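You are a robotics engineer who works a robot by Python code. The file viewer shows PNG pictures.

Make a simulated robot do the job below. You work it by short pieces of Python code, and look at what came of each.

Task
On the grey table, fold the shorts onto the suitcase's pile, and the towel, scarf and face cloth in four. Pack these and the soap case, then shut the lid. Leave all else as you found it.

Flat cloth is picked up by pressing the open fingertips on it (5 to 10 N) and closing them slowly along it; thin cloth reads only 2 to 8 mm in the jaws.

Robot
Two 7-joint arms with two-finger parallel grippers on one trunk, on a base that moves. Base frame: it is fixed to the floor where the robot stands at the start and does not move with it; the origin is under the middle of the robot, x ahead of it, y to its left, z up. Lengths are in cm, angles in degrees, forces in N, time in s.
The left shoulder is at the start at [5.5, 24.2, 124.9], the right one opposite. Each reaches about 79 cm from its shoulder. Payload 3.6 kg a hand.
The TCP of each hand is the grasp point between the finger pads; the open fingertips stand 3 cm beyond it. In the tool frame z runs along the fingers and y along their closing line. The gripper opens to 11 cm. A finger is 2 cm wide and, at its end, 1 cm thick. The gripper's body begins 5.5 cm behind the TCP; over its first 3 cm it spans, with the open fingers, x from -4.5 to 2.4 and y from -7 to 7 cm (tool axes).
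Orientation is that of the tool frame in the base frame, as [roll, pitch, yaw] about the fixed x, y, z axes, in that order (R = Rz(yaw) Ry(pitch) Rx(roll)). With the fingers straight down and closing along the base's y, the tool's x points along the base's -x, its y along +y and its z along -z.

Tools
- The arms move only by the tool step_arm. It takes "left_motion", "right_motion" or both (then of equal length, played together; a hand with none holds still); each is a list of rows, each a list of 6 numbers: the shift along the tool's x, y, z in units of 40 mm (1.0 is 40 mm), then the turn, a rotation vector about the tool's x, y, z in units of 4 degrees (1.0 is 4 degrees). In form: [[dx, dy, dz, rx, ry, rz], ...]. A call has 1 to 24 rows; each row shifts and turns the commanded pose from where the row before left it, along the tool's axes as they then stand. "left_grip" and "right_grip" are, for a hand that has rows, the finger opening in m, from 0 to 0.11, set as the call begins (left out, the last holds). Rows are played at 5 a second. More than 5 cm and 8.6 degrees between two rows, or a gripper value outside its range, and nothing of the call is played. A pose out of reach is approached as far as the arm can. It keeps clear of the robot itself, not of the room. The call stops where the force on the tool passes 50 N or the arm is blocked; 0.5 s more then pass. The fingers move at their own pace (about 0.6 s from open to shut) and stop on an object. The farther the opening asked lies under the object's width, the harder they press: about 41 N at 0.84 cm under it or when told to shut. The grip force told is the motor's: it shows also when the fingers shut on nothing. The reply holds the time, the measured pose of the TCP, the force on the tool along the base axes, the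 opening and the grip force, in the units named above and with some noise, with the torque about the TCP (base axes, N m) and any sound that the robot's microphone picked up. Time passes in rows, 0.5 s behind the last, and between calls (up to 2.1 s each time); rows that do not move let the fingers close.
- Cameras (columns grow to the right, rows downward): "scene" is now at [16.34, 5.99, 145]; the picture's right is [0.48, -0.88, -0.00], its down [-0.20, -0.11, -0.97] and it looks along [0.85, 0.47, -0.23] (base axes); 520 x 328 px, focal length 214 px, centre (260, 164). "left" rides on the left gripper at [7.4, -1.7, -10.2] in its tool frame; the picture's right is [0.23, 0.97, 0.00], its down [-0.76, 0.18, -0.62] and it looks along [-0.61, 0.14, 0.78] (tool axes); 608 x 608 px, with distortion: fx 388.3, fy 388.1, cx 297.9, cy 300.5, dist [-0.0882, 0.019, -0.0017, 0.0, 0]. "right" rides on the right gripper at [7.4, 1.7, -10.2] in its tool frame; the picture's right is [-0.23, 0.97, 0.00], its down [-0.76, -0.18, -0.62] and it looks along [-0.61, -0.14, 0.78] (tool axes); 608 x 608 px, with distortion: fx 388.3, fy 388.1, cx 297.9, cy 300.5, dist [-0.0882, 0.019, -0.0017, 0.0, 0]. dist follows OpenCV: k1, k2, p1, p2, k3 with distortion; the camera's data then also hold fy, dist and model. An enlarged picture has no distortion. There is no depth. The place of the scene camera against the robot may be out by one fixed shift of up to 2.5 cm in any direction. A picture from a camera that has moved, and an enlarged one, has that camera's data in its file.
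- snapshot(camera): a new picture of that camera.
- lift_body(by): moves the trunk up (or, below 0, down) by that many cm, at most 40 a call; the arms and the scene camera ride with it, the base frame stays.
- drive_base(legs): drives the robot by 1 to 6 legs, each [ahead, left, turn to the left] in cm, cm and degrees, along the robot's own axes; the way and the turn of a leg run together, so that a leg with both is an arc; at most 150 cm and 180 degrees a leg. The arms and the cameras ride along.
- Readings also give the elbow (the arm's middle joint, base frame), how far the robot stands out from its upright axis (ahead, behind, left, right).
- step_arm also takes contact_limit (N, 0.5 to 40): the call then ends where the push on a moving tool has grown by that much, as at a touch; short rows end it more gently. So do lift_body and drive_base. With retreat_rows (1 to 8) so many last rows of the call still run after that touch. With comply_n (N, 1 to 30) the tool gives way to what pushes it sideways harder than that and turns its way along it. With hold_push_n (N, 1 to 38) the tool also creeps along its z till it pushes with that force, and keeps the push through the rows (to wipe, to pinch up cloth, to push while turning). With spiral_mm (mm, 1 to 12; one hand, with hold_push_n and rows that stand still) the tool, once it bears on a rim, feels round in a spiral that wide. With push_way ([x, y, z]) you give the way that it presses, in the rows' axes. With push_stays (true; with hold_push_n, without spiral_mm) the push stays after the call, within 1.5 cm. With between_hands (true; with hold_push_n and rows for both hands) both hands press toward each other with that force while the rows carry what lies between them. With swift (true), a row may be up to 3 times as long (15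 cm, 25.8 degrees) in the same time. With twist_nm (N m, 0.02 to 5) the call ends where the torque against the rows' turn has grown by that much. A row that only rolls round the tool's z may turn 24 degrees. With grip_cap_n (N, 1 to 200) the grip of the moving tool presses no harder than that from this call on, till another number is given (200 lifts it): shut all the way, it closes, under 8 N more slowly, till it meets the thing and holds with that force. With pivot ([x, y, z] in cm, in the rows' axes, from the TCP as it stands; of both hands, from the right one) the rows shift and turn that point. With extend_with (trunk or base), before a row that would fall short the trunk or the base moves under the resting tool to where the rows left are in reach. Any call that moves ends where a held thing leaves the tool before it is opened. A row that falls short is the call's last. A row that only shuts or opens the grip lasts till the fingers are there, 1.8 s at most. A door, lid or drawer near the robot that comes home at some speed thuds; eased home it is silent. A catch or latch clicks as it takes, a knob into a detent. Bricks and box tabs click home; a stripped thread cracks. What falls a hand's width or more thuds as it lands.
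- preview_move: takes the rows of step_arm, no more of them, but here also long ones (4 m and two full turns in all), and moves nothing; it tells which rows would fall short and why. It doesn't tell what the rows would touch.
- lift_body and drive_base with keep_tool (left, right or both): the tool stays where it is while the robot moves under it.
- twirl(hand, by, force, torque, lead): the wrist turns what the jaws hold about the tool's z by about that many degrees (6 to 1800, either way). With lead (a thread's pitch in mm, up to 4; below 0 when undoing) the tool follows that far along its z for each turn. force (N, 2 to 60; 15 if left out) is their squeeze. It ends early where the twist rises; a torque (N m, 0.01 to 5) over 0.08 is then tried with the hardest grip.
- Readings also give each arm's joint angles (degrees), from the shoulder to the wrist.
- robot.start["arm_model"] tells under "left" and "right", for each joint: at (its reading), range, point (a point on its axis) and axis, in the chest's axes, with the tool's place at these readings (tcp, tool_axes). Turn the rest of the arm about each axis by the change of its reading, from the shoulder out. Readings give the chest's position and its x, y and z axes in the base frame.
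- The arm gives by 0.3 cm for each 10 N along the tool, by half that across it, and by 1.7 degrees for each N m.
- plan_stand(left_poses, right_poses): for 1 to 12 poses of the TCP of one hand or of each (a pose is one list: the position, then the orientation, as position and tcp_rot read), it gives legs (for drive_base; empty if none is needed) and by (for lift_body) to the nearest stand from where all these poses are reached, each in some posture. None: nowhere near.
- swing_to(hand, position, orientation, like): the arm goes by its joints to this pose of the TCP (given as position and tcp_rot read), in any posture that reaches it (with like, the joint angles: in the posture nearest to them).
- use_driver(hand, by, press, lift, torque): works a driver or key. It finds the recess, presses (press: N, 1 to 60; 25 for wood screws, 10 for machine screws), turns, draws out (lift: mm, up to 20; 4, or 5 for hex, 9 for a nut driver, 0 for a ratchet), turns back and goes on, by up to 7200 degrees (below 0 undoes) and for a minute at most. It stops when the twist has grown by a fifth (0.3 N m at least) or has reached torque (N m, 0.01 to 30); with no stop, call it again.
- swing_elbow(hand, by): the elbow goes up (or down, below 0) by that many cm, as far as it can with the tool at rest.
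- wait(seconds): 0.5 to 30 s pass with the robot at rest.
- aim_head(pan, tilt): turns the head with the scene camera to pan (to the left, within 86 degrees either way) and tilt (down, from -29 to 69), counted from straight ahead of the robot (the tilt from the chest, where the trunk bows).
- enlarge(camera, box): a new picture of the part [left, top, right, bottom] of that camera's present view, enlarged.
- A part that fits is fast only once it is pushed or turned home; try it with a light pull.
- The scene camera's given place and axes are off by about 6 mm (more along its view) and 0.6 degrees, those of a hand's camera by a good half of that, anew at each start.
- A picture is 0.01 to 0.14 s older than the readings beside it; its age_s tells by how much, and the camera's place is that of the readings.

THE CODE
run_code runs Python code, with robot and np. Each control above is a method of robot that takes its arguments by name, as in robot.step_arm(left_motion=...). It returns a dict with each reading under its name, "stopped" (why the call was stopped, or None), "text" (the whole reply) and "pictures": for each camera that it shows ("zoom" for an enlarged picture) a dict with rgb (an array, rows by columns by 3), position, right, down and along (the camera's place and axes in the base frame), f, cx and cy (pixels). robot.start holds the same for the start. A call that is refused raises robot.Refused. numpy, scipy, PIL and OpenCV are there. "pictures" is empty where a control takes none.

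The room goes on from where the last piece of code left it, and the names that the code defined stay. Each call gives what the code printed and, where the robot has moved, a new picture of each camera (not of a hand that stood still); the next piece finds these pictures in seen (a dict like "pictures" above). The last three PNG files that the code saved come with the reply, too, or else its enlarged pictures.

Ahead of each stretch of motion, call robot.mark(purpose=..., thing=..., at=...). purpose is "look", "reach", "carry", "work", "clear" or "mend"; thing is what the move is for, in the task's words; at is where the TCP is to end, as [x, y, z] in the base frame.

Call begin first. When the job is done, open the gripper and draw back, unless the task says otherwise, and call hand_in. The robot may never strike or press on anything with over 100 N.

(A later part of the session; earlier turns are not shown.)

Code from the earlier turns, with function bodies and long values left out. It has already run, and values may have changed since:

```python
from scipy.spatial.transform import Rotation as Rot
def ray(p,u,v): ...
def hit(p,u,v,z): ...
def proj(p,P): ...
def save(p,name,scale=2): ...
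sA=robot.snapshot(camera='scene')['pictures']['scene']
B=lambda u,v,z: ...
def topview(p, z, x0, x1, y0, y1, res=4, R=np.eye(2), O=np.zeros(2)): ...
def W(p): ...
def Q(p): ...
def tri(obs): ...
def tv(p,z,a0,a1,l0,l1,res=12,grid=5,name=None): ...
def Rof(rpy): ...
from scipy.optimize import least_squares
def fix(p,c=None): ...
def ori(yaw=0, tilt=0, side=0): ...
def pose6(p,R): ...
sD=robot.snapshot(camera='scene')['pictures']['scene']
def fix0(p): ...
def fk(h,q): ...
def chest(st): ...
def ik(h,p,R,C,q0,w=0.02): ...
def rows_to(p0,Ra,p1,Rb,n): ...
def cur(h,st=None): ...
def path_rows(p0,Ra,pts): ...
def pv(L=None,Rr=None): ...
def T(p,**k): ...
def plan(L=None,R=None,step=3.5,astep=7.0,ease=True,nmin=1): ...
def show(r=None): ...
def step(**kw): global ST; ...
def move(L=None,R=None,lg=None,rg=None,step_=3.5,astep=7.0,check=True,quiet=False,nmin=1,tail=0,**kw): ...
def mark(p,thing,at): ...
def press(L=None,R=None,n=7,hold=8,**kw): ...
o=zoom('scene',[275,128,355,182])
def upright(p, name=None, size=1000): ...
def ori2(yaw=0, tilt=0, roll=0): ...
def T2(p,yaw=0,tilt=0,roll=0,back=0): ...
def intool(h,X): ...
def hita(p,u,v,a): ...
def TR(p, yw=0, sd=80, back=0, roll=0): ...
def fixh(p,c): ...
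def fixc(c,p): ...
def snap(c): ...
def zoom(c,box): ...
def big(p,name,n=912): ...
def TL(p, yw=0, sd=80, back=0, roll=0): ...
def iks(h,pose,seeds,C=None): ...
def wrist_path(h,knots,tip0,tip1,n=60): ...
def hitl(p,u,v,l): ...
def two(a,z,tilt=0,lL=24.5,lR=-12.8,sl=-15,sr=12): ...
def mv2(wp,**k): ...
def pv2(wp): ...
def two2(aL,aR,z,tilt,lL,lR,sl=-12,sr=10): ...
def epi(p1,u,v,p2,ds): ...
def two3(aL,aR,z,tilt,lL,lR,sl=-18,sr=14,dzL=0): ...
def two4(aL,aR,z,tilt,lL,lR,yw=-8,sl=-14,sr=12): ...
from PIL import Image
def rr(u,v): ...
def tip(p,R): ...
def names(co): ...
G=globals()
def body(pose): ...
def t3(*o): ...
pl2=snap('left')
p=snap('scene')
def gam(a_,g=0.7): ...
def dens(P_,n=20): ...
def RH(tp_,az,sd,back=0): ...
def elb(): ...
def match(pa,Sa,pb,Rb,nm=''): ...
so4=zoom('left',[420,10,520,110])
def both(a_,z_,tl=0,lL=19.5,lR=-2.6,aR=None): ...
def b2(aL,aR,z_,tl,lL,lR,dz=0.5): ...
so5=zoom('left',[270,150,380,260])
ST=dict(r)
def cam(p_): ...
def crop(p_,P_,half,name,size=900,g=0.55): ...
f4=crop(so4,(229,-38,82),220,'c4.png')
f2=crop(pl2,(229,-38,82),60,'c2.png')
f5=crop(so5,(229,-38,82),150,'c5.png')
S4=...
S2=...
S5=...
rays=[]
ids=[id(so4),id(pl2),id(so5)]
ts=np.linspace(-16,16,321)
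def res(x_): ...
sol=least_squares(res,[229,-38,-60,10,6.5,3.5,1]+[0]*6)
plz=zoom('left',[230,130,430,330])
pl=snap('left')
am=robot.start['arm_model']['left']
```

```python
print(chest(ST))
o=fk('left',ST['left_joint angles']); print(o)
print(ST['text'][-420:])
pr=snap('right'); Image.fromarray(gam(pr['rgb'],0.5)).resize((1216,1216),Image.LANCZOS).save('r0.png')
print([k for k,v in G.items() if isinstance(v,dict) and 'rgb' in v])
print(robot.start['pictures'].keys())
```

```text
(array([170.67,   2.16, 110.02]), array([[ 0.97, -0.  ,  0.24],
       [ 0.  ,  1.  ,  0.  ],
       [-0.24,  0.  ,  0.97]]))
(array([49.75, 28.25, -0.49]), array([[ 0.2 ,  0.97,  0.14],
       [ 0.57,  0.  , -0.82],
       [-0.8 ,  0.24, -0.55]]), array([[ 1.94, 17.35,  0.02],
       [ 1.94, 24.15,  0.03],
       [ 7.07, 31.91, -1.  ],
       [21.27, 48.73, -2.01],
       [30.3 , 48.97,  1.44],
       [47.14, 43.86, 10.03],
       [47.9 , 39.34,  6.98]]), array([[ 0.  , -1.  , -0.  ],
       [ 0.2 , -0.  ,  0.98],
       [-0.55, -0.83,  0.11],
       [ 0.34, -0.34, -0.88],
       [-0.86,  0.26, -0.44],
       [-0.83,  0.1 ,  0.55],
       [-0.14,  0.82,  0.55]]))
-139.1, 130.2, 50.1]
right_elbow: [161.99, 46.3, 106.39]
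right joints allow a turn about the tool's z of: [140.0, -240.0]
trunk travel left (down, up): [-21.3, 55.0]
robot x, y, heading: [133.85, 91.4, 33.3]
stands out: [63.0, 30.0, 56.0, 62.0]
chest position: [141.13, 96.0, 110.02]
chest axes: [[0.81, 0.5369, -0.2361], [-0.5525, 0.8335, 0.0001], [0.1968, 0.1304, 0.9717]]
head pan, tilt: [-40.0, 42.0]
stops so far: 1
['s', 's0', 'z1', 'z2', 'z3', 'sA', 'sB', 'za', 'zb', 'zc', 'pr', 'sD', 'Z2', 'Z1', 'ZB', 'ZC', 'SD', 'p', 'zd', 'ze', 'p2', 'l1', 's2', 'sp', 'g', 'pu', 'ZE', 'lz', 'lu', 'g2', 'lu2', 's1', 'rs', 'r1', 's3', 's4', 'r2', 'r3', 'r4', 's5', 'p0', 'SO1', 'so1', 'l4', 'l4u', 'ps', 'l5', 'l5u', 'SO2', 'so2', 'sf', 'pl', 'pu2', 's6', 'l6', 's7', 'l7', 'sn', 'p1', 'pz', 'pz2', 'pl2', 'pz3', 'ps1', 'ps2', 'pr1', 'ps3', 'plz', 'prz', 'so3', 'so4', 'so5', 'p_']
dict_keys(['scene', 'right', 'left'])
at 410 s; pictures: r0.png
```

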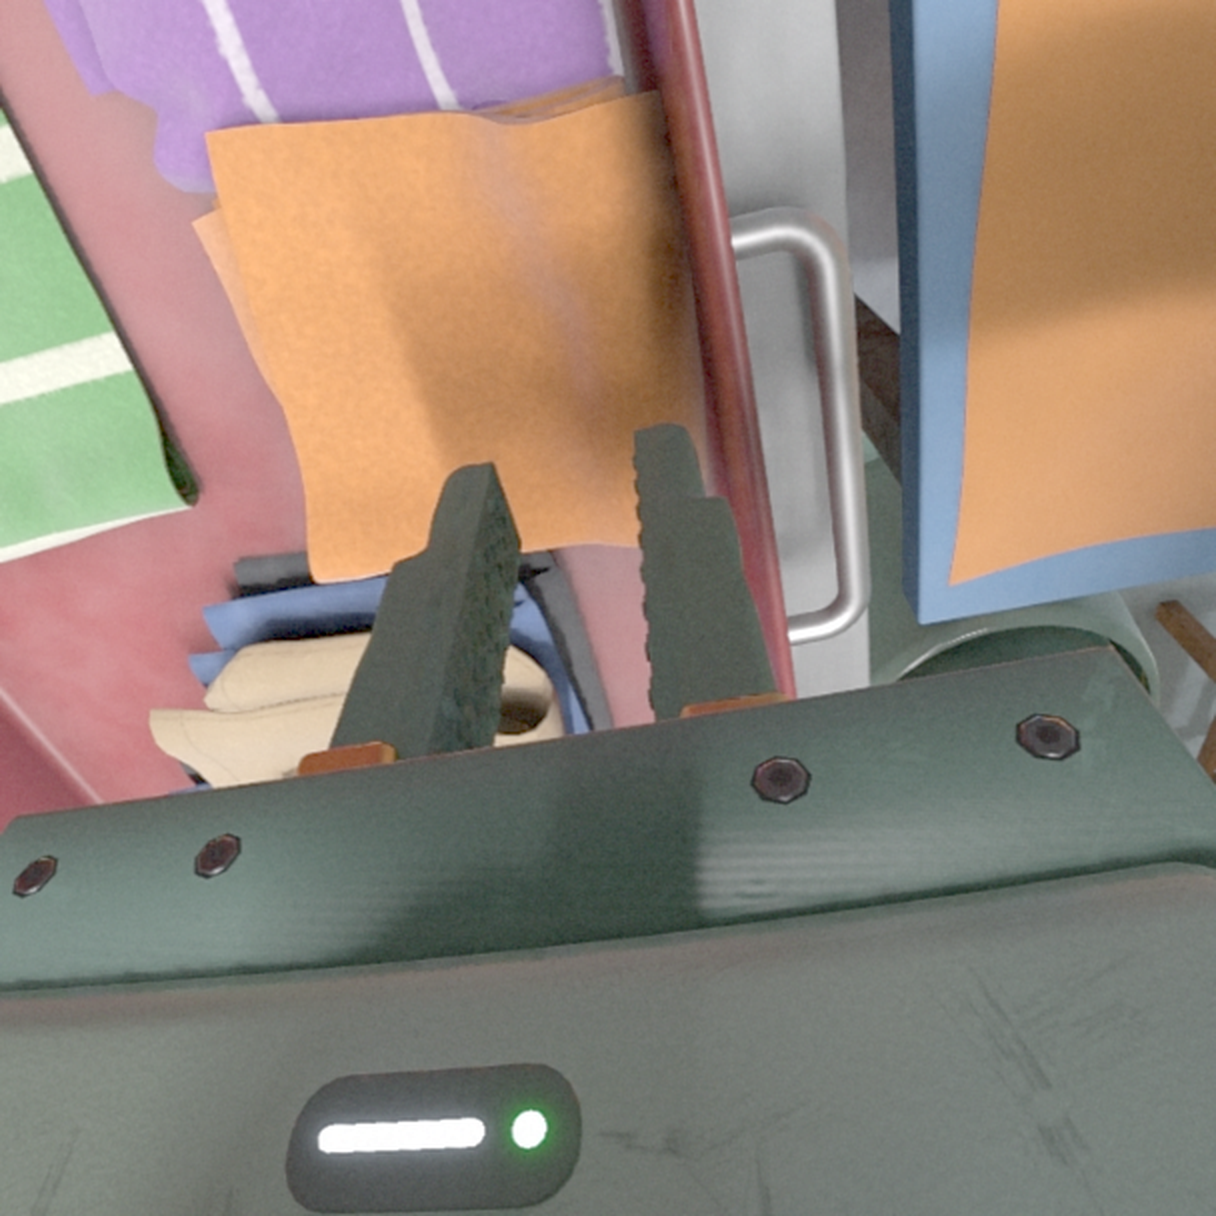

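```python
pl=snap('left'); c_=proj(pl,W(np.array([180,-51,104.]))); print(c_)
plz=zoom('left',[max(0,int(c_[0]-85)),int(c_[1]-85),max(0,int(c_[0]-85))+170,int(c_[1]+85)])
from PIL import ImageDraw
im=Image.fromarray(gam(plz['rgb'],0.6)).resize((1216,1216),Image.LANCZOS); d=ImageDraw.Draw(im)
C_=chest(ST); pt=fk('right',ST['right_joint angles']); J=(C_[1]@pt[2].T).T+C_[0]; print(np.round(J,1))
for j in J[3:]:
    u,v=2*proj(plz,W(j)); d.ellipse([u-5,v-5,u+5,v+5],fill='red')
    u2,v2=2*proj(plz,W(j+np.array([0,0,5.]))); rr_=np.hypot(u2-u,v2-v); d.ellipse([u-rr_,v-rr_,u+rr_,v+rr_],outline='yellow')
im.rotate(180).save('l1.png')
# earlier views of the robot's own base
for n_ in ['r2','r3','r4','rs']:
    print(n_,cam(G[n_]))
```

```text
[ 83.15 268.81]
[[172.6 -15.2 109.6]
 [172.6 -22.  109.6]
 [168.2 -30.2 108.5]
 [160.6 -50.8 106.4]
 [169.9 -52.5 108.6]
 [188.8 -49.9 113. ]
 [188.8 -50.2 107.5]]
r2 [205.6 -20.4 108.3]
r3 [192.6   2.6  99.9]
r4 [200.6   9.   99.4]
rs [205.6 -20.4 108.3]
at 410 s; pictures: l1.png
```

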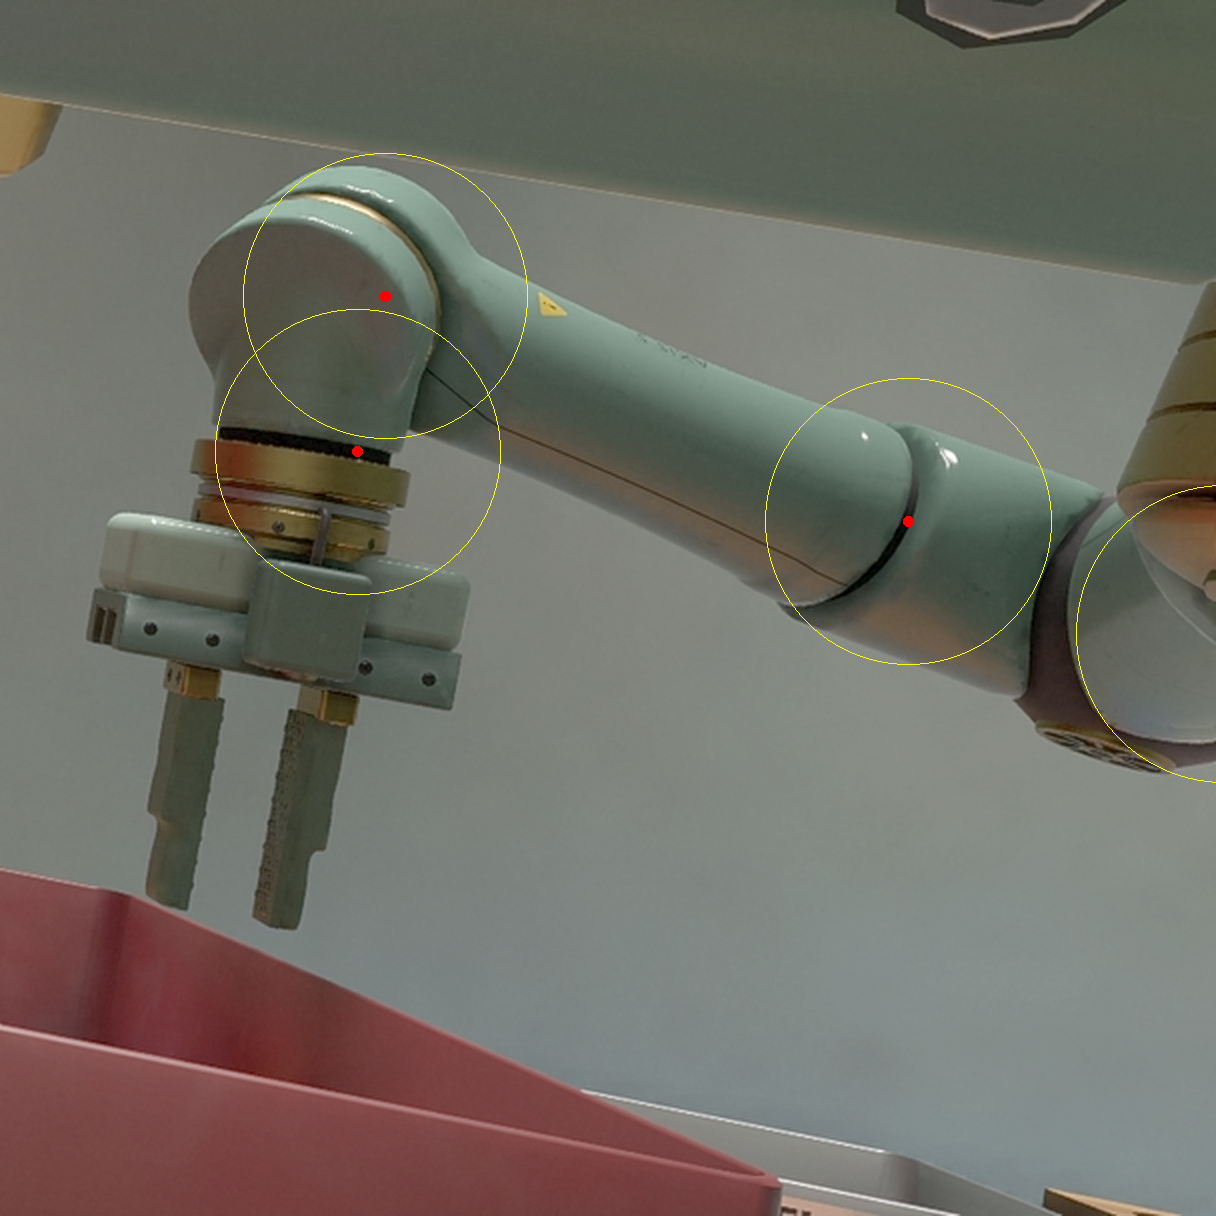

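```python
ps1=snap('scene'); print(cam(ps1))
psz=zoom('scene',[130,0,290,200]); Image.fromarray(gam(psz['rgb'],0.7)).resize((1040*2//2,656),Image.LANCZOS).save('z1.png')
Image.fromarray(gam(pl2['rgb'],0.6)).resize((1216,1216),Image.LANCZOS).rotate(180).save('c2.png')
pl=snap('left')
Image.fromarray(gam(pl['rgb'],0.8)).resize((1216,1216),Image.LANCZOS).rotate(180).save('l1.png')
```

```text
[183.4  -6.5 123.8]
at 410 s; pictures: z1.png, c2.png, l1.png
```

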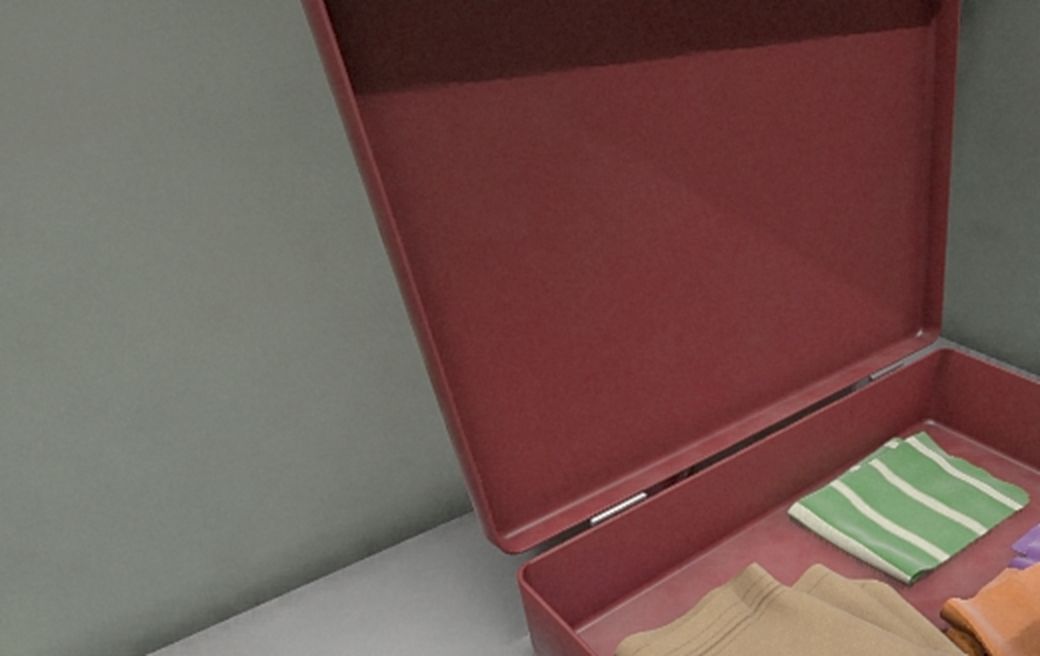

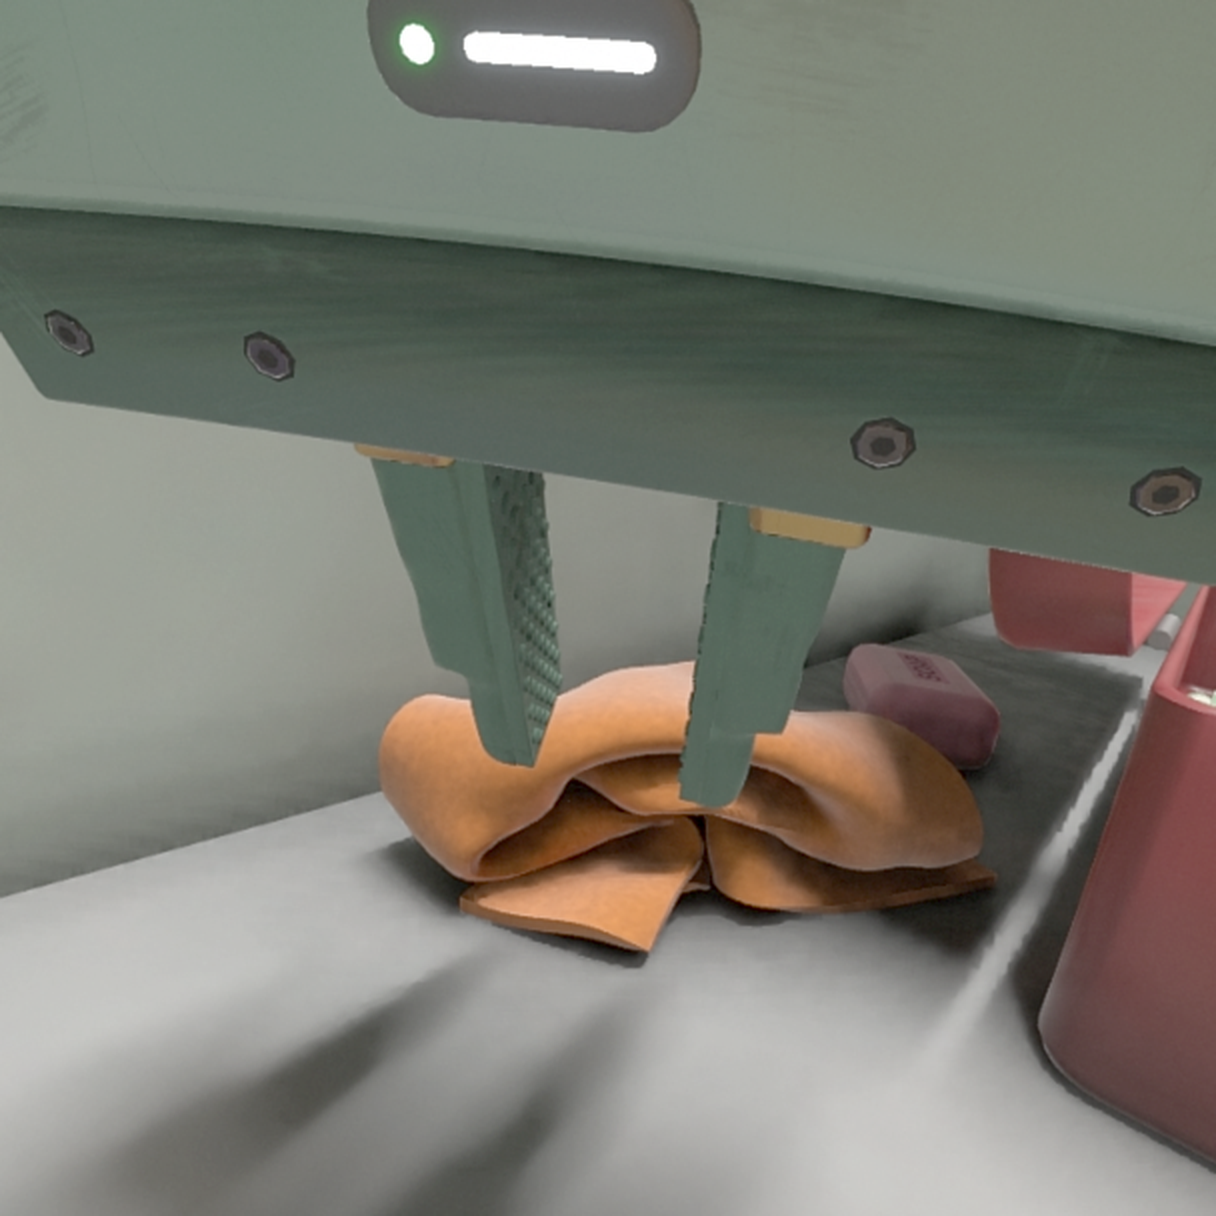

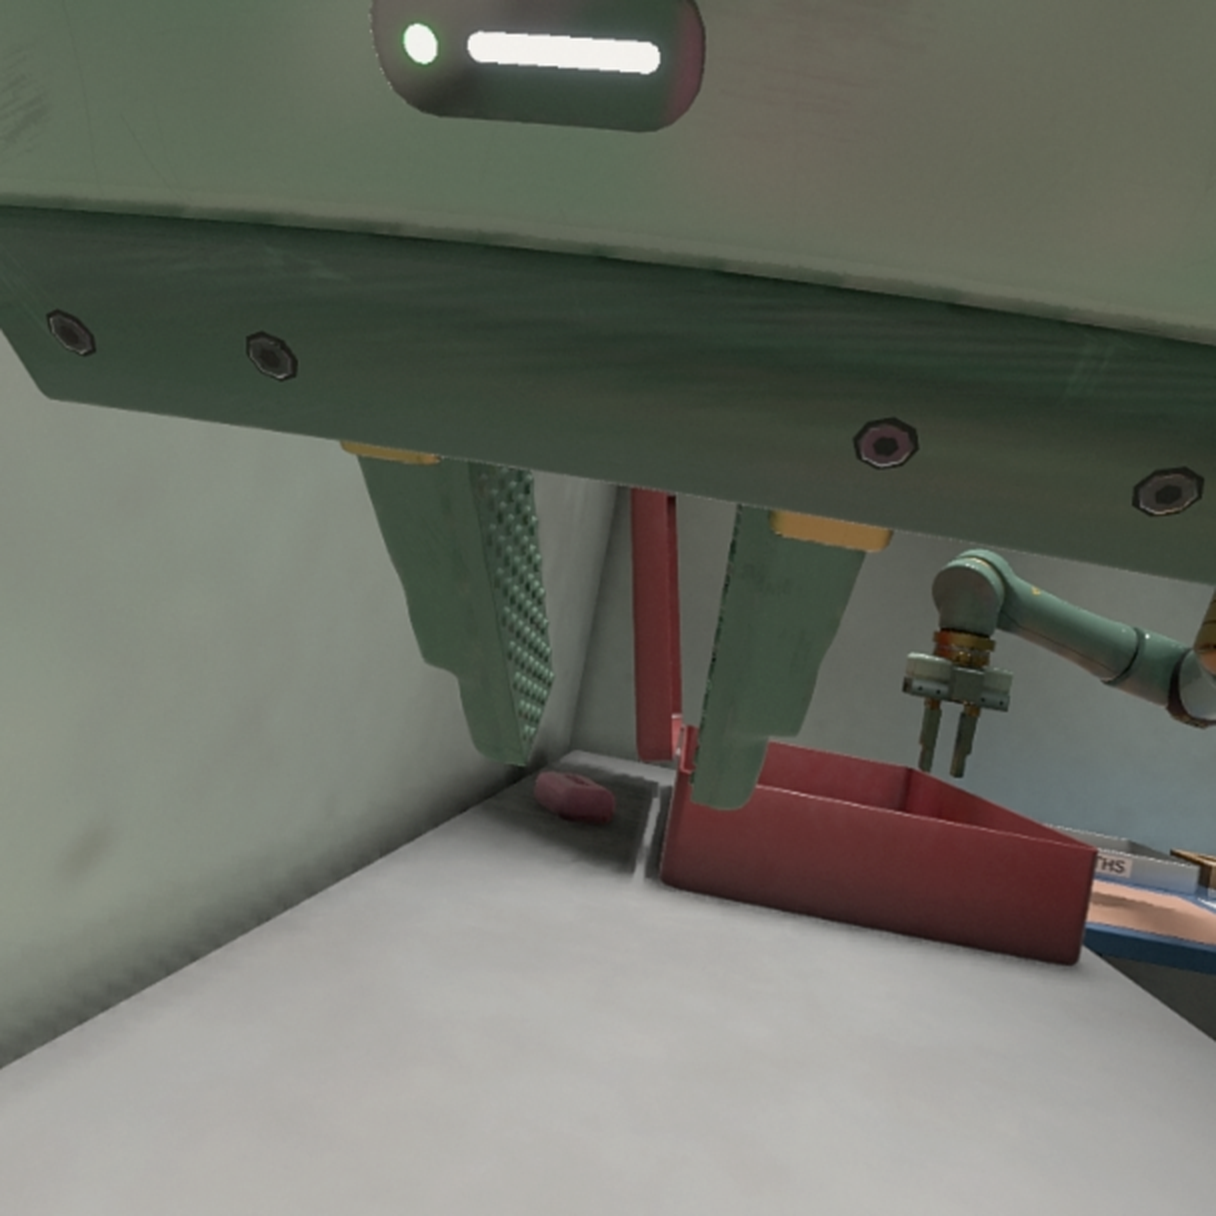

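```python
print(cam(p),p['rgb'].shape)
print('smudge',t3((p,421/2,406/2),(pl,*rr(88,848))))
print('table edge',Q(hit(pl,*rr(0,1068),79.9)),Q(hit(pl,*rr(300,905),79.9)),Q(hit(pl2,*rr(0,897),79.9)),Q(hit(pl2,*rr(380,793),79.9)),Q(hit(p,500/2,445/2,79.9)))
for nm,(u,v) in dict(lidlow=(1015,648),lidb=(992,590),lidf=(1132,650),lidf2=(1132,580),rim=(1156,690),case0=(1040,1025)).items():
    print(nm,np.round(hitl(pl2,*rr(u,v),-21.0),2))
print('lid corner',t3((pl2,*rr(1132,652)),(psz,503/2,553/2)))
print('case rim corner',t3((pl2,*rr(1175,700)),(psz,519/2,575/2)))
print('hinge',t3((pl2,*rr(1163,637)),(psz,592/2,521/2)))
for u,v in ((490,535),(400,255),(315,0)): print('rim',np.round(hitl(psz,u/2,v/2,-20.6),1))
for u,v in ((940,330),(948,150),(957,0)): print('rim R',np.round(hitl(psz,u/2,v/2,-74.0),1))
print('top', hitl(p,757/2,165/2,-20.8), 'handle',hita(p,800/2,120/2,227),hita(p,900/2,120/2,227))
```

```text
[187.2   0.4 126.5] (328, 520, 3)
smudge (array([240.23,  15.85,  85.94]), [0.17, 0.17])
table edge [238.44  20.36  79.9 ] [238.56   0.73  79.9 ] [238.19  -3.95  79.9 ] [238.11 -14.57  79.9 ] [238.     3.75  79.9 ]
lidlow [221.95 -21.    89.08]
lidb [222.79 -21.    90.29]
lidf [219.57 -21.    89.75]
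lidf2 [219.95 -21.    91.24]
rim [218.9  -21.    89.04]
case0 [218.94 -21.    80.19]
lid corner (array([219.65, -20.06,  90.06]), [0.27, 0.27])
case rim corner (array([218.44, -20.32,  89.04]), [0.06, 0.06])
hinge (array([219.54, -27.41,  89.37]), [0.05, 0.05])
rim [223.  -20.6  89.6]
rim [226.4 -20.6 109.1]
rim [228.9 -20.6 121. ]
rim R [221.  -74.   90.4]
rim R [224.8 -74.  107.3]
rim R [227.1 -74.  118.6]
top [228.07 -20.8  121.82] handle [227.   -22.95 125.47] [227.   -31.29 125.44]
at 410 s; pictures: none, as the robot has not moved
```

```python
def Rz(d): 
    c,s=np.cos(np.radians(d)),np.sin(np.radians(d)); return np.array([[c,-s,0],[s,c,0],[0,0,1]])
C0=chest(ST); base0=np.array([162.1,2.3,0])
def chest_at(a_,l_,psi): return (np.array([a_,l_,0])+Rz(psi)@(C0[0]-base0),Rz(psi)@C0[1])
rng=np.array(am['range'])
def armw(h,q,C):
    p_,R2,pts_,ax_=fk(h,q); return C[0]+C[1]@p_,C[1]@R2,C[0]+pts_@C[1].T,ax_@C[1].T
def solve(h,pose,C,q0,ez):
    def f(q):
        p_,R2,J,_=armw(h,q,C)
        return np.r_[p_-pose[0],20*Rot.from_matrix(R2.T@pose[1]).as_rotvec(),0.2*(J[3][2]-ez)]
    s_=least_squares(f,np.clip(q0,rng[:,0]+1,rng[:,1]-1),bounds=(rng[:,0],rng[:,1])); return s_.x,np.abs(s_.fun[:6]).max()
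ang=np.radians(12.5)
def sd_box(Pn,c,hs,R2=np.eye(3)):
    q=np.abs((Pn-c)@R2)-hs; return np.linalg.norm(np.maximum(q,0),axis=-1)+np.minimum(q.max(-1),0)
Rl_=np.array([[np.cos(ang),0,np.sin(ang)],[0,1,0],[-np.sin(ang),0,np.cos(ang)]])
lidc=np.array([219.6,-47.2,89.7])+Rl_@np.array([1.7,0,17])
def clear(h,q,C):
    p_,R2,J,ax=armw(h,q,C); w=J[5]; seg=lambda a,b,n=12:np.linspace(a,b,n)
    parts=dict(upper=(seg(J[1],J[3]),5.5),elbow=(J[3][None],6.5),fore1=(seg(J[3],J[4]),4.3),fore=(np.vstack([seg(J[4],w+3.5*ax[5]),seg(J[4],w)]),3.6),wrist=(seg(w-0.5*ax[5],w+3.5*ax[5],5),4.6),fl=(seg(w,p_-11*R2[:,2]),4.0),
      body=(np.array([p_+R2@np.array([xx,yy,zz]) for xx in(-2.6,2.6) for yy in(-7,7) for zz in(-5.5,-8,-11)]+[p_+R2@np.array([-4.5,yy,zz]) for yy in(-2.2,2.2) for zz in(-5.5,-10)]),0.0),
      cam=((p_+R2@np.array([7.9,-1.7,-11]))[None],2.8))
    out={}
    for k,(Pn,r_) in parts.items():
        out[k]=np.round([ (sd_box(Pn,lidc,np.array([1.7,27,17]),Rl_)-r_).min(), (sd_box(Pn,np.array([202,-47.2,84.5]),np.array([17,27,4.6]))-r_).min(), (239.8-Pn[:,0]-r_).min(), (Pn[:,2]-79.9-r_).min()],1)
    return out,J
GP=T2((231.0,-41.0,81.3),-90,64,180); print(GP)
for ba,bl,psi in [(163,3,-45),(163,8,-55),(163,3,-60),(163,10,-70),(165,5,-50),(165,10,-60),(163,14,-80)]:
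    C=chest_at(ba,bl,psi)
    for q0 in ([90,20,-80,50,150,-50,140],[90,20,-80,50,-30,50,-40]):
        q,e=solve('left',GP,C,np.array(q0,float),101); o,J=clear('left',q,C)
        print(ba,bl,psi,'err',round(e,2),np.round(q),'elbow',np.round(J[3]),'lid',{k:float(v[0]) for k,v in o.items() if v[0]<4},'wall',min(v[2] for v in o.values()),'table',{k:float(v[3]) for k,v in o.items() if v[3]<5})
```

```text
(array([231.  , -38.3 ,  82.62]), array([[ 0.  , -1.  ,  0.  ],
       [-0.44, -0.  , -0.9 ],
       [ 0.9 ,  0.  , -0.44]]))
163 3 -45 err 0.03 [ 85.  26. -91.  41. 164. -33. 108.] elbow [215.   1. 100.] lid {'fore': 1.1, 'wrist': 1.2, 'fl': 3.4, 'body': 0.9} wall 1.8 table {'fl': 3.6, 'body': 1.1}
163 3 -45 err 0.0 [ 87.  26. -97.  41. -24.  32. -93.] elbow [215.   1. 101.] lid {'fore': 2.1, 'wrist': 2.8, 'fl': 3.5, 'body': 0.9} wall 1.8 table {'wrist': 4.5, 'fl': 3.5, 'body': 1.1}
163 8 -55 err 0.02 [ 84.  37. -90.  45. 164. -29. 108.] elbow [216.   2. 101.] lid {'fore': 1.4, 'wrist': 1.2, 'fl': 3.4, 'body': 0.9} wall 1.8 table {'fl': 3.6, 'body': 1.1}
163 8 -55 err 0.0 [ 85.  37. -93.  45. -26.  28. -89.] elbow [217.   2. 101.] lid {'fore': 2.4, 'wrist': 2.8, 'fl': 3.5, 'body': 0.9} wall 1.8 table {'wrist': 4.5, 'fl': 3.5, 'body': 1.1}
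163 3 -60 err 0.0 [ 76.  57. -82.  67. 155. -23. 111.] elbow [219.   3. 101.] lid {'fore': 1.6, 'wrist': 1.1, 'fl': 3.5, 'body': 0.9} wall 1.8 table {'fl': 3.5, 'body': 1.1}
163 3 -60 err 0.0 [ 76.  57. -82.  67. -36.  23. -81.] elbow [219.   3. 101.] lid {'fore': 2.8, 'wrist': 2.7, 'fl': 3.5, 'body': 0.9} wall 1.8 table {'wrist': 4.5, 'fl': 3.5, 'body': 1.1}
163 10 -70 err 0.0 [ 72.  61. -76.  61. 158. -23. 110.] elbow [219.   3. 101.] lid {'fore': 1.6, 'wrist': 1.1, 'fl': 3.5, 'body': 0.9} wall 1.8 table {'fl': 3.5, 'body': 1.1}
163 10 -70 err 0.0 [ 72.  61. -76.  61. -34.  23. -82.] elbow [219.   3. 101.] lid {'fore': 2.8, 'wrist': 2.7, 'fl': 3.5, 'body': 0.9} wall 1.8 table {'wrist': 4.5, 'fl': 3.5, 'body': 1.1}
165 5 -50 err 0.0 [ 85.  36. -94.  54. 161. -23. 109.] elbow [219.   3. 101.] lid {'fore': 1.6, 'wrist': 1.2, 'fl': 3.5, 'body': 0.9} wall 1.8 table {'fl': 3.5, 'body': 1.1}
165 5 -50 err 0.0 [ 85.  36. -94.  54. -31.  23. -83.] elbow [219.   3. 101.] lid {'fore': 2.8, 'wrist': 2.8, 'fl': 3.5, 'body': 0.9} wall 1.8 table {'wrist': 4.5, 'fl': 3.5, 'body': 1.1}
165 10 -60 err 0.0 [ 83.  45. -89.  56. 158. -21. 111.] elbow [220.   3. 101.] lid {'fore': 1.7, 'wrist': 1.1, 'fl': 3.5, 'body': 0.9} wall 1.8 table {'fl': 3.5, 'body': 1.1}
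165 10 -60 err 0.0 [ 83.  45. -89.  56. -32.  21. -80.] elbow [220.   3. 101.] lid {'fore': 2.9, 'wrist': 2.7, 'fl': 3.5, 'body': 0.9} wall 1.8 table {'wrist': 4.5, 'fl': 3.5, 'body': 1.1}
163 14 -80 err 0.0 [ 58.  69. -61.  60. 159. -25. 108.] elbow [218.   3. 101.] lid {'fore': 1.6, 'wrist': 1.2, 'fl': 3.5, 'body': 0.9} wall 1.8 table {'fl': 3.5, 'body': 1.1}
163 14 -80 err 0.0 [ 58.  69. -61.  60. -33.  25. -84.] elbow [218.   3. 101.] lid {'fore': 2.7, 'wrist': 2.8, 'fl': 3.5, 'body': 0.9} wall 1.8 table {'wrist': 4.5, 'fl': 3.5, 'body': 1.1}
at 410 s; pictures: none, as the robot has not moved
```

```python
sp_=robot.start['pictures']
ims=[gam(sp_['left']['rgb'],0.6),gam(sp_['right']['rgb'],0.6)]
Image.fromarray(np.hstack(ims)).save('a0.png')
names_=['s','s0','sA','sB','sD','SD','s1','s2']
for n_ in names_: print(n_,cam(G[n_]),G[n_]['rgb'].shape)
ok=[n_ for n_ in names_ if G[n_]['rgb'].shape==(328,520,3)][:6]
Image.fromarray(np.vstack([np.hstack([gam(G[n_]['rgb'],0.6) for n_ in ok[i:i+2]]) for i in (0,2,4)])).resize((1560,1476),Image.LANCZOS).save('a1.png'); print(ok)
```

```text
s [178.5   0.3 137.7] (328, 520, 3)
s0 [ 16.9  -4.  145. ] (328, 520, 3)
sA [ 14.7  -1.  138.6] (328, 520, 3)
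sB [ 11.5 -10.8 138.6] (328, 520, 3)
sD [156.    2.2 135. ] (328, 520, 3)
SD [157.1   0.4 135.1] (328, 520, 3)
s1 [178.5   0.4 137.7] (328, 520, 3)
s2 [178.5   0.4 137.8] (328, 520, 3)
['s', 's0', 'sA', 'sB', 'sD', 'SD']
at 410 s; pictures: a0.png, a1.png
```

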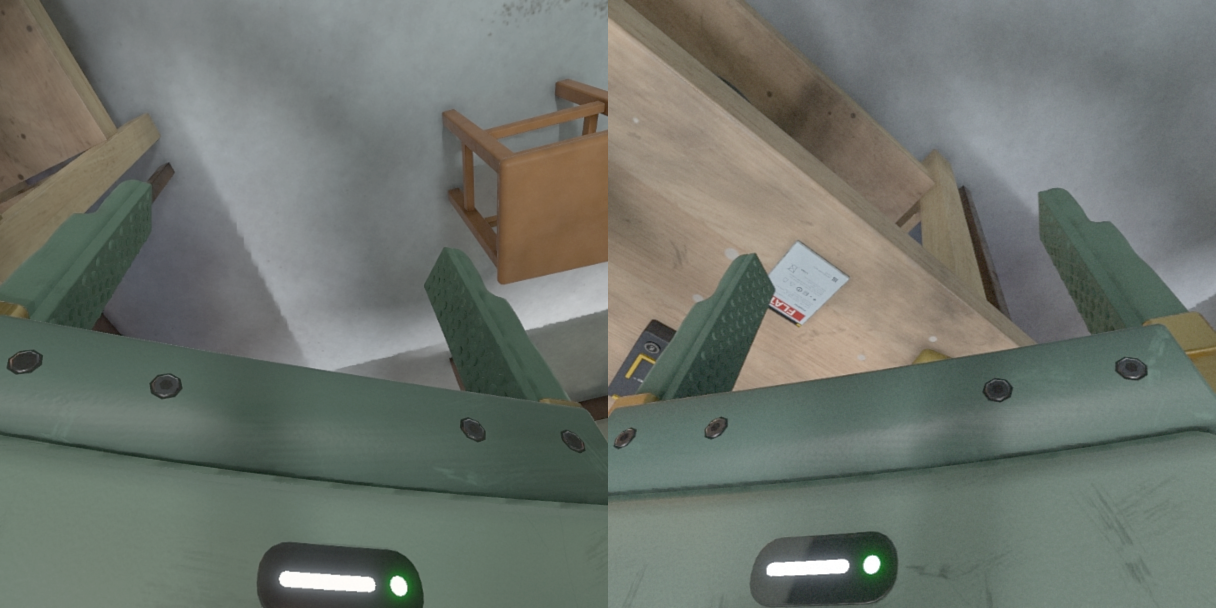

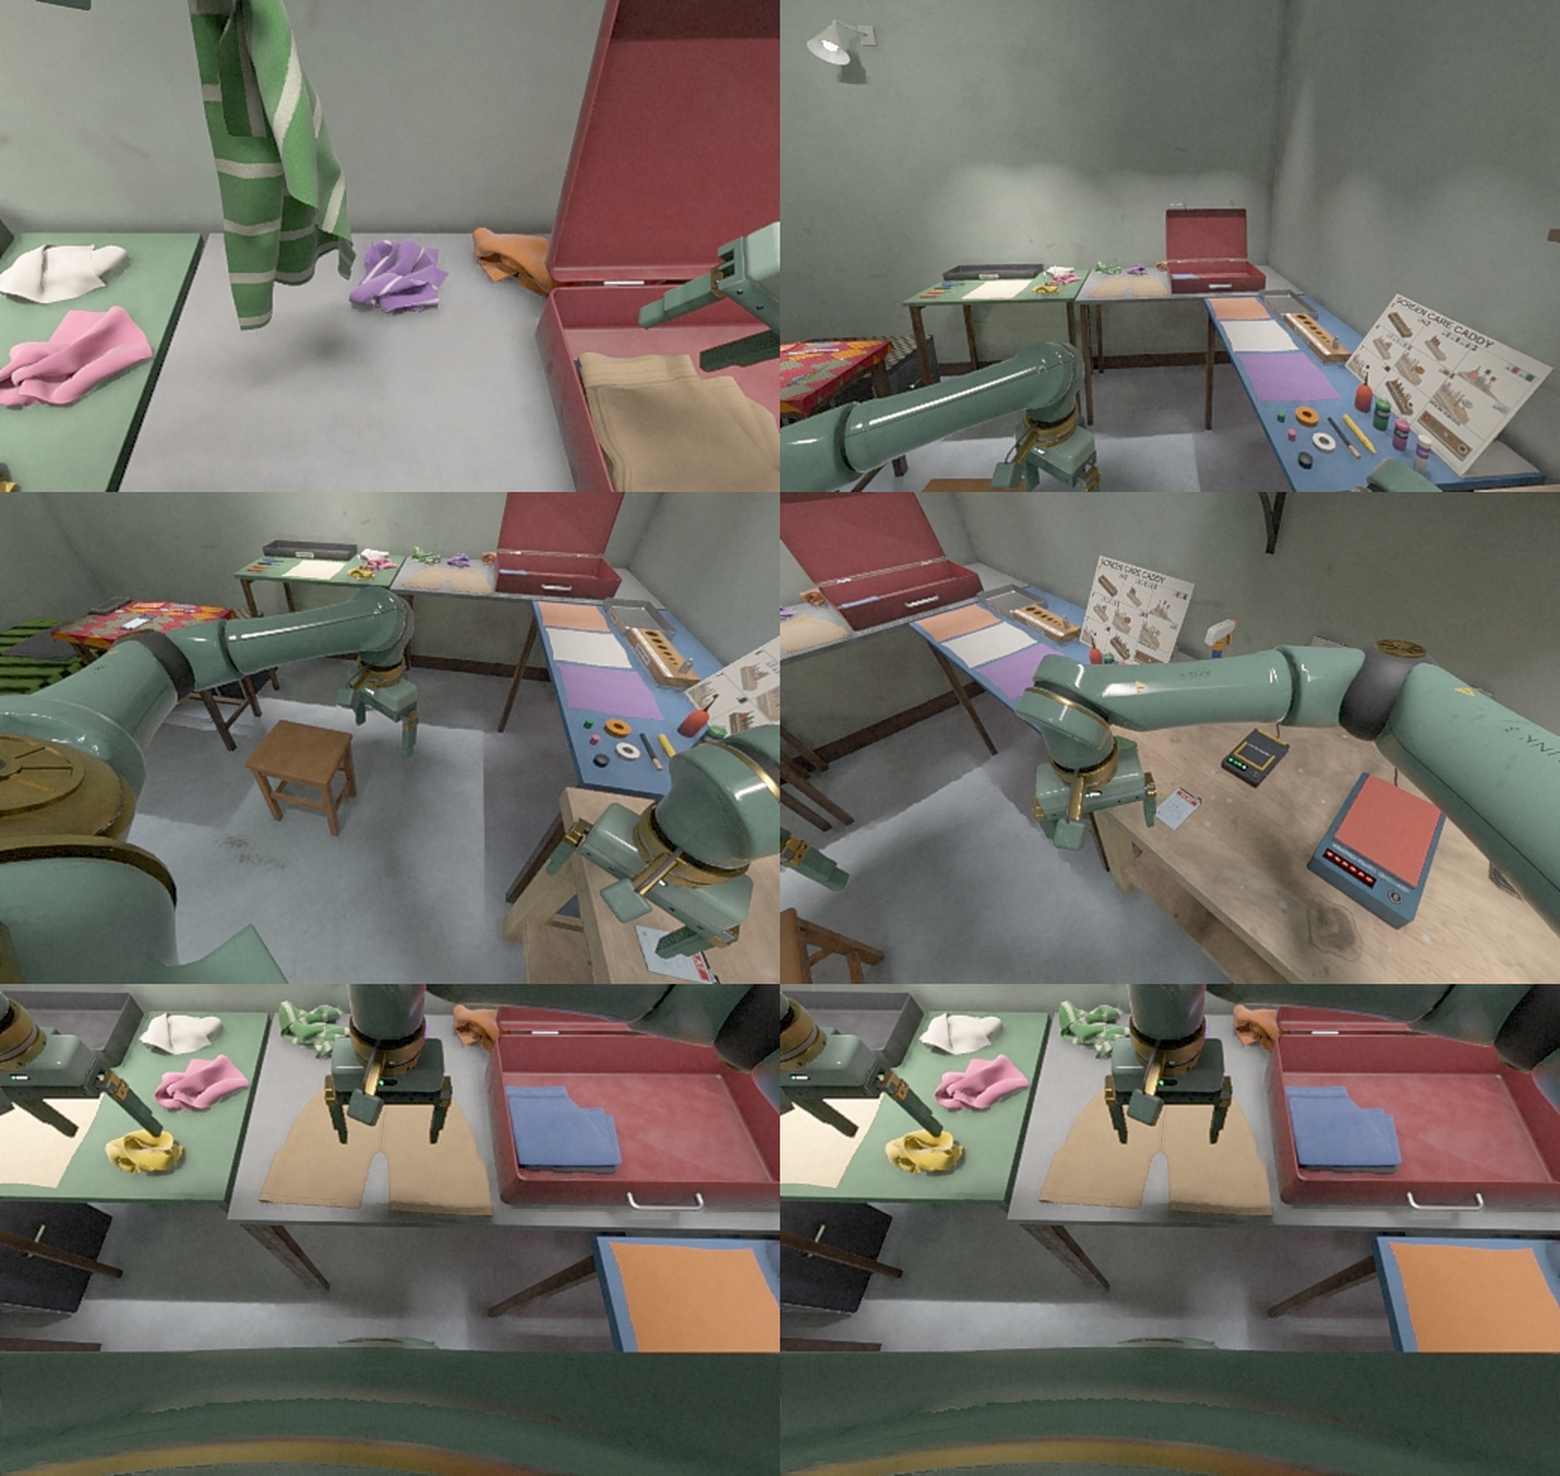

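```python
print('grey leg',Q(hit(sD,328/1.5,(1290-984)/1.5,0)),'blue leg',Q(hit(sD,492/1.5,(1312-984)/1.5,0)))
print([np.round(Q(hit(sA,167,289,z_)),1) for z_ in (20,30,40,100)])
mark('look','soap case',cur('left')[0])
r=robot.aim_head(pan=55,tilt=69); ST=dict(r)
pb=snap('scene'); Image.fromarray(gam(pb['rgb'],0.55)).resize((1040,656),Image.LANCZOS).save('s0.png')
```

```text
grey leg [180.76  28.76   0.  ] blue leg [173.08 -39.34   0.  ]
[array([36. , 50.4, 20. ]), array([34.2, 46. , 30. ]), array([32.4, 41.7, 40. ]), array([ 21.7,  15.7, 100. ])]
at 412 s; pictures: scene, s0.png
```

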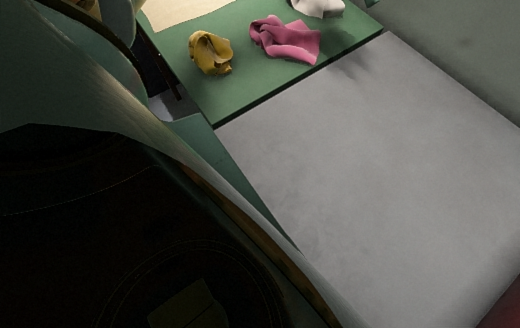

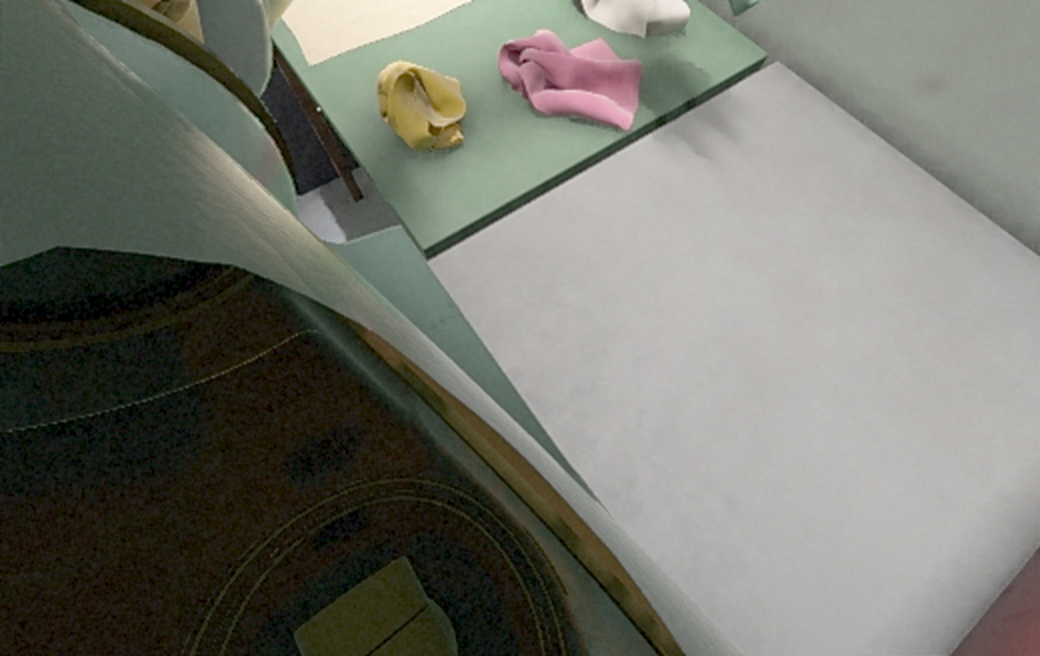

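```python
for n_ in ['r1','r2','r3','r4','l1','l4','l5','l6','l7','pr']:
    g_=G[n_]; print(n_,cam(g_),g_['rgb'].shape,np.round(proj(g_,W(np.array([162,2,20.])))),np.round(proj(g_,W(np.array([170,2,80.])))))
pr=snap('right'); prz=zoom('right',[400,180,608,388]); Image.fromarray(gam(prz['rgb'],0.5)).resize((1216,1216),Image.LANCZOS).save('r1.png')
for z_ in (10,20,30,40):
    print(z_,[np.round(Q(hit(pr,u/2,v/2,z_))[:2]-base0[:2],1) for u,v in ((865,435),(900,470),(1120,595),(1160,680),(1010,625),(900,670))])
```

```text
r1 [205.6 -20.4 108.3] (608, 608, 3) [  41. 1367.] [-462. 1078.]
r2 [205.6 -20.4 108.3] (608, 608, 3) [-352. 2149.] [-1406.  1544.]
r3 [192.6   2.6  99.9] (608, 608, 3) [-450. 3044.] [-191845.  445626.]
r4 [200.6   9.   99.4] (800, 800, 3) [2172. 4071.] [19146. 16402.]
l1 [207.7  24.3 140. ] (608, 608, 3) [-176. -100.] [-404.   75.]
l4 [207.3  34.4  92.1] (608, 608, 3) [ 4303. 11971.] [-1076.  -649.]
l5 [209.5  43.9  97.6] (608, 608, 3) [ -889. -2687.] [-561. -210.]
l6 [215.8  16.7  96.6] (800, 800, 3) [ 7522. 12518.] [2940. 1831.]
l7 [209.5  43.9  97.6] (800, 800, 3) [2253. 3140.] [2206.  956.]
pr [186.7 -57.6 104.5] (608, 608, 3) [447. 275.] [514. 515.]
10 [array([  0.7, -12.3]), array([-3.8, -6.2]), array([-37.6,  22.6]), array([-47.7,  42.9]), array([-20.8,  24.7]), array([-3.7, 30.2])]
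20 [array([  3.2, -17.3]), array([ -0.8, -11.8]), array([-31. ,  13.9]), array([-40.,  32.]), array([-16. ,  15.8]), array([-0.7, 20.7])]
30 [array([  5.7, -22.4]), array([  2.2, -17.5]), array([-24.4,   5.2]), array([-32.4,  21.1]), array([-11.2,   6.8]), array([ 2.3, 11.2])]
40 [array([  8.3, -27.4]), array([  5.2, -23.2]), array([-17.9,  -3.5]), array([-24.7,  10.3]), array([-6.4, -2.1]), array([5.3, 1.6])]
at 412 s; pictures: r1.png
```

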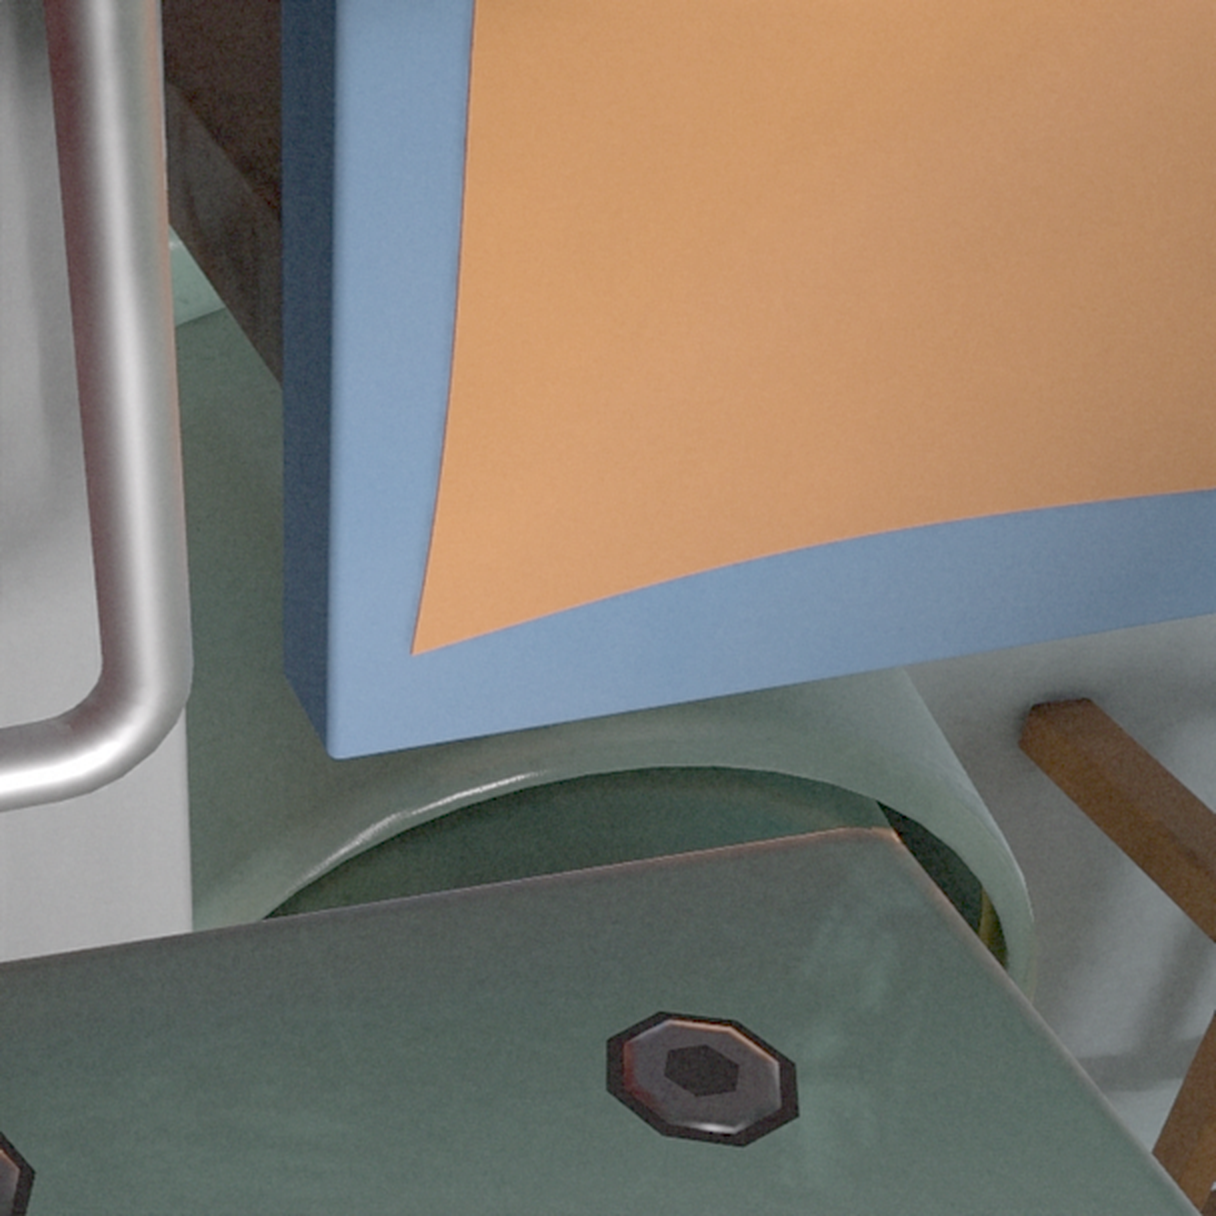

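```python
r=robot.aim_head(pan=-28,tilt=14); ST=dict(r)
ph=snap('scene'); save(ph,'s0.png')
c_=proj(ph,W(np.array([227,-27,123.]))); print(c_)
phz=zoom('scene',[int(c_[0]-48),int(c_[1]-30),int(c_[0]+48),int(c_[1]+30)]); Image.fromarray(gam(phz['rgb'],0.8)).resize((1040,656),Image.LANCZOS).save('z1.png')
```

```text
[260.34 144.1 ]
at 414 s; pictures: scene, s0.png, z1.png
```

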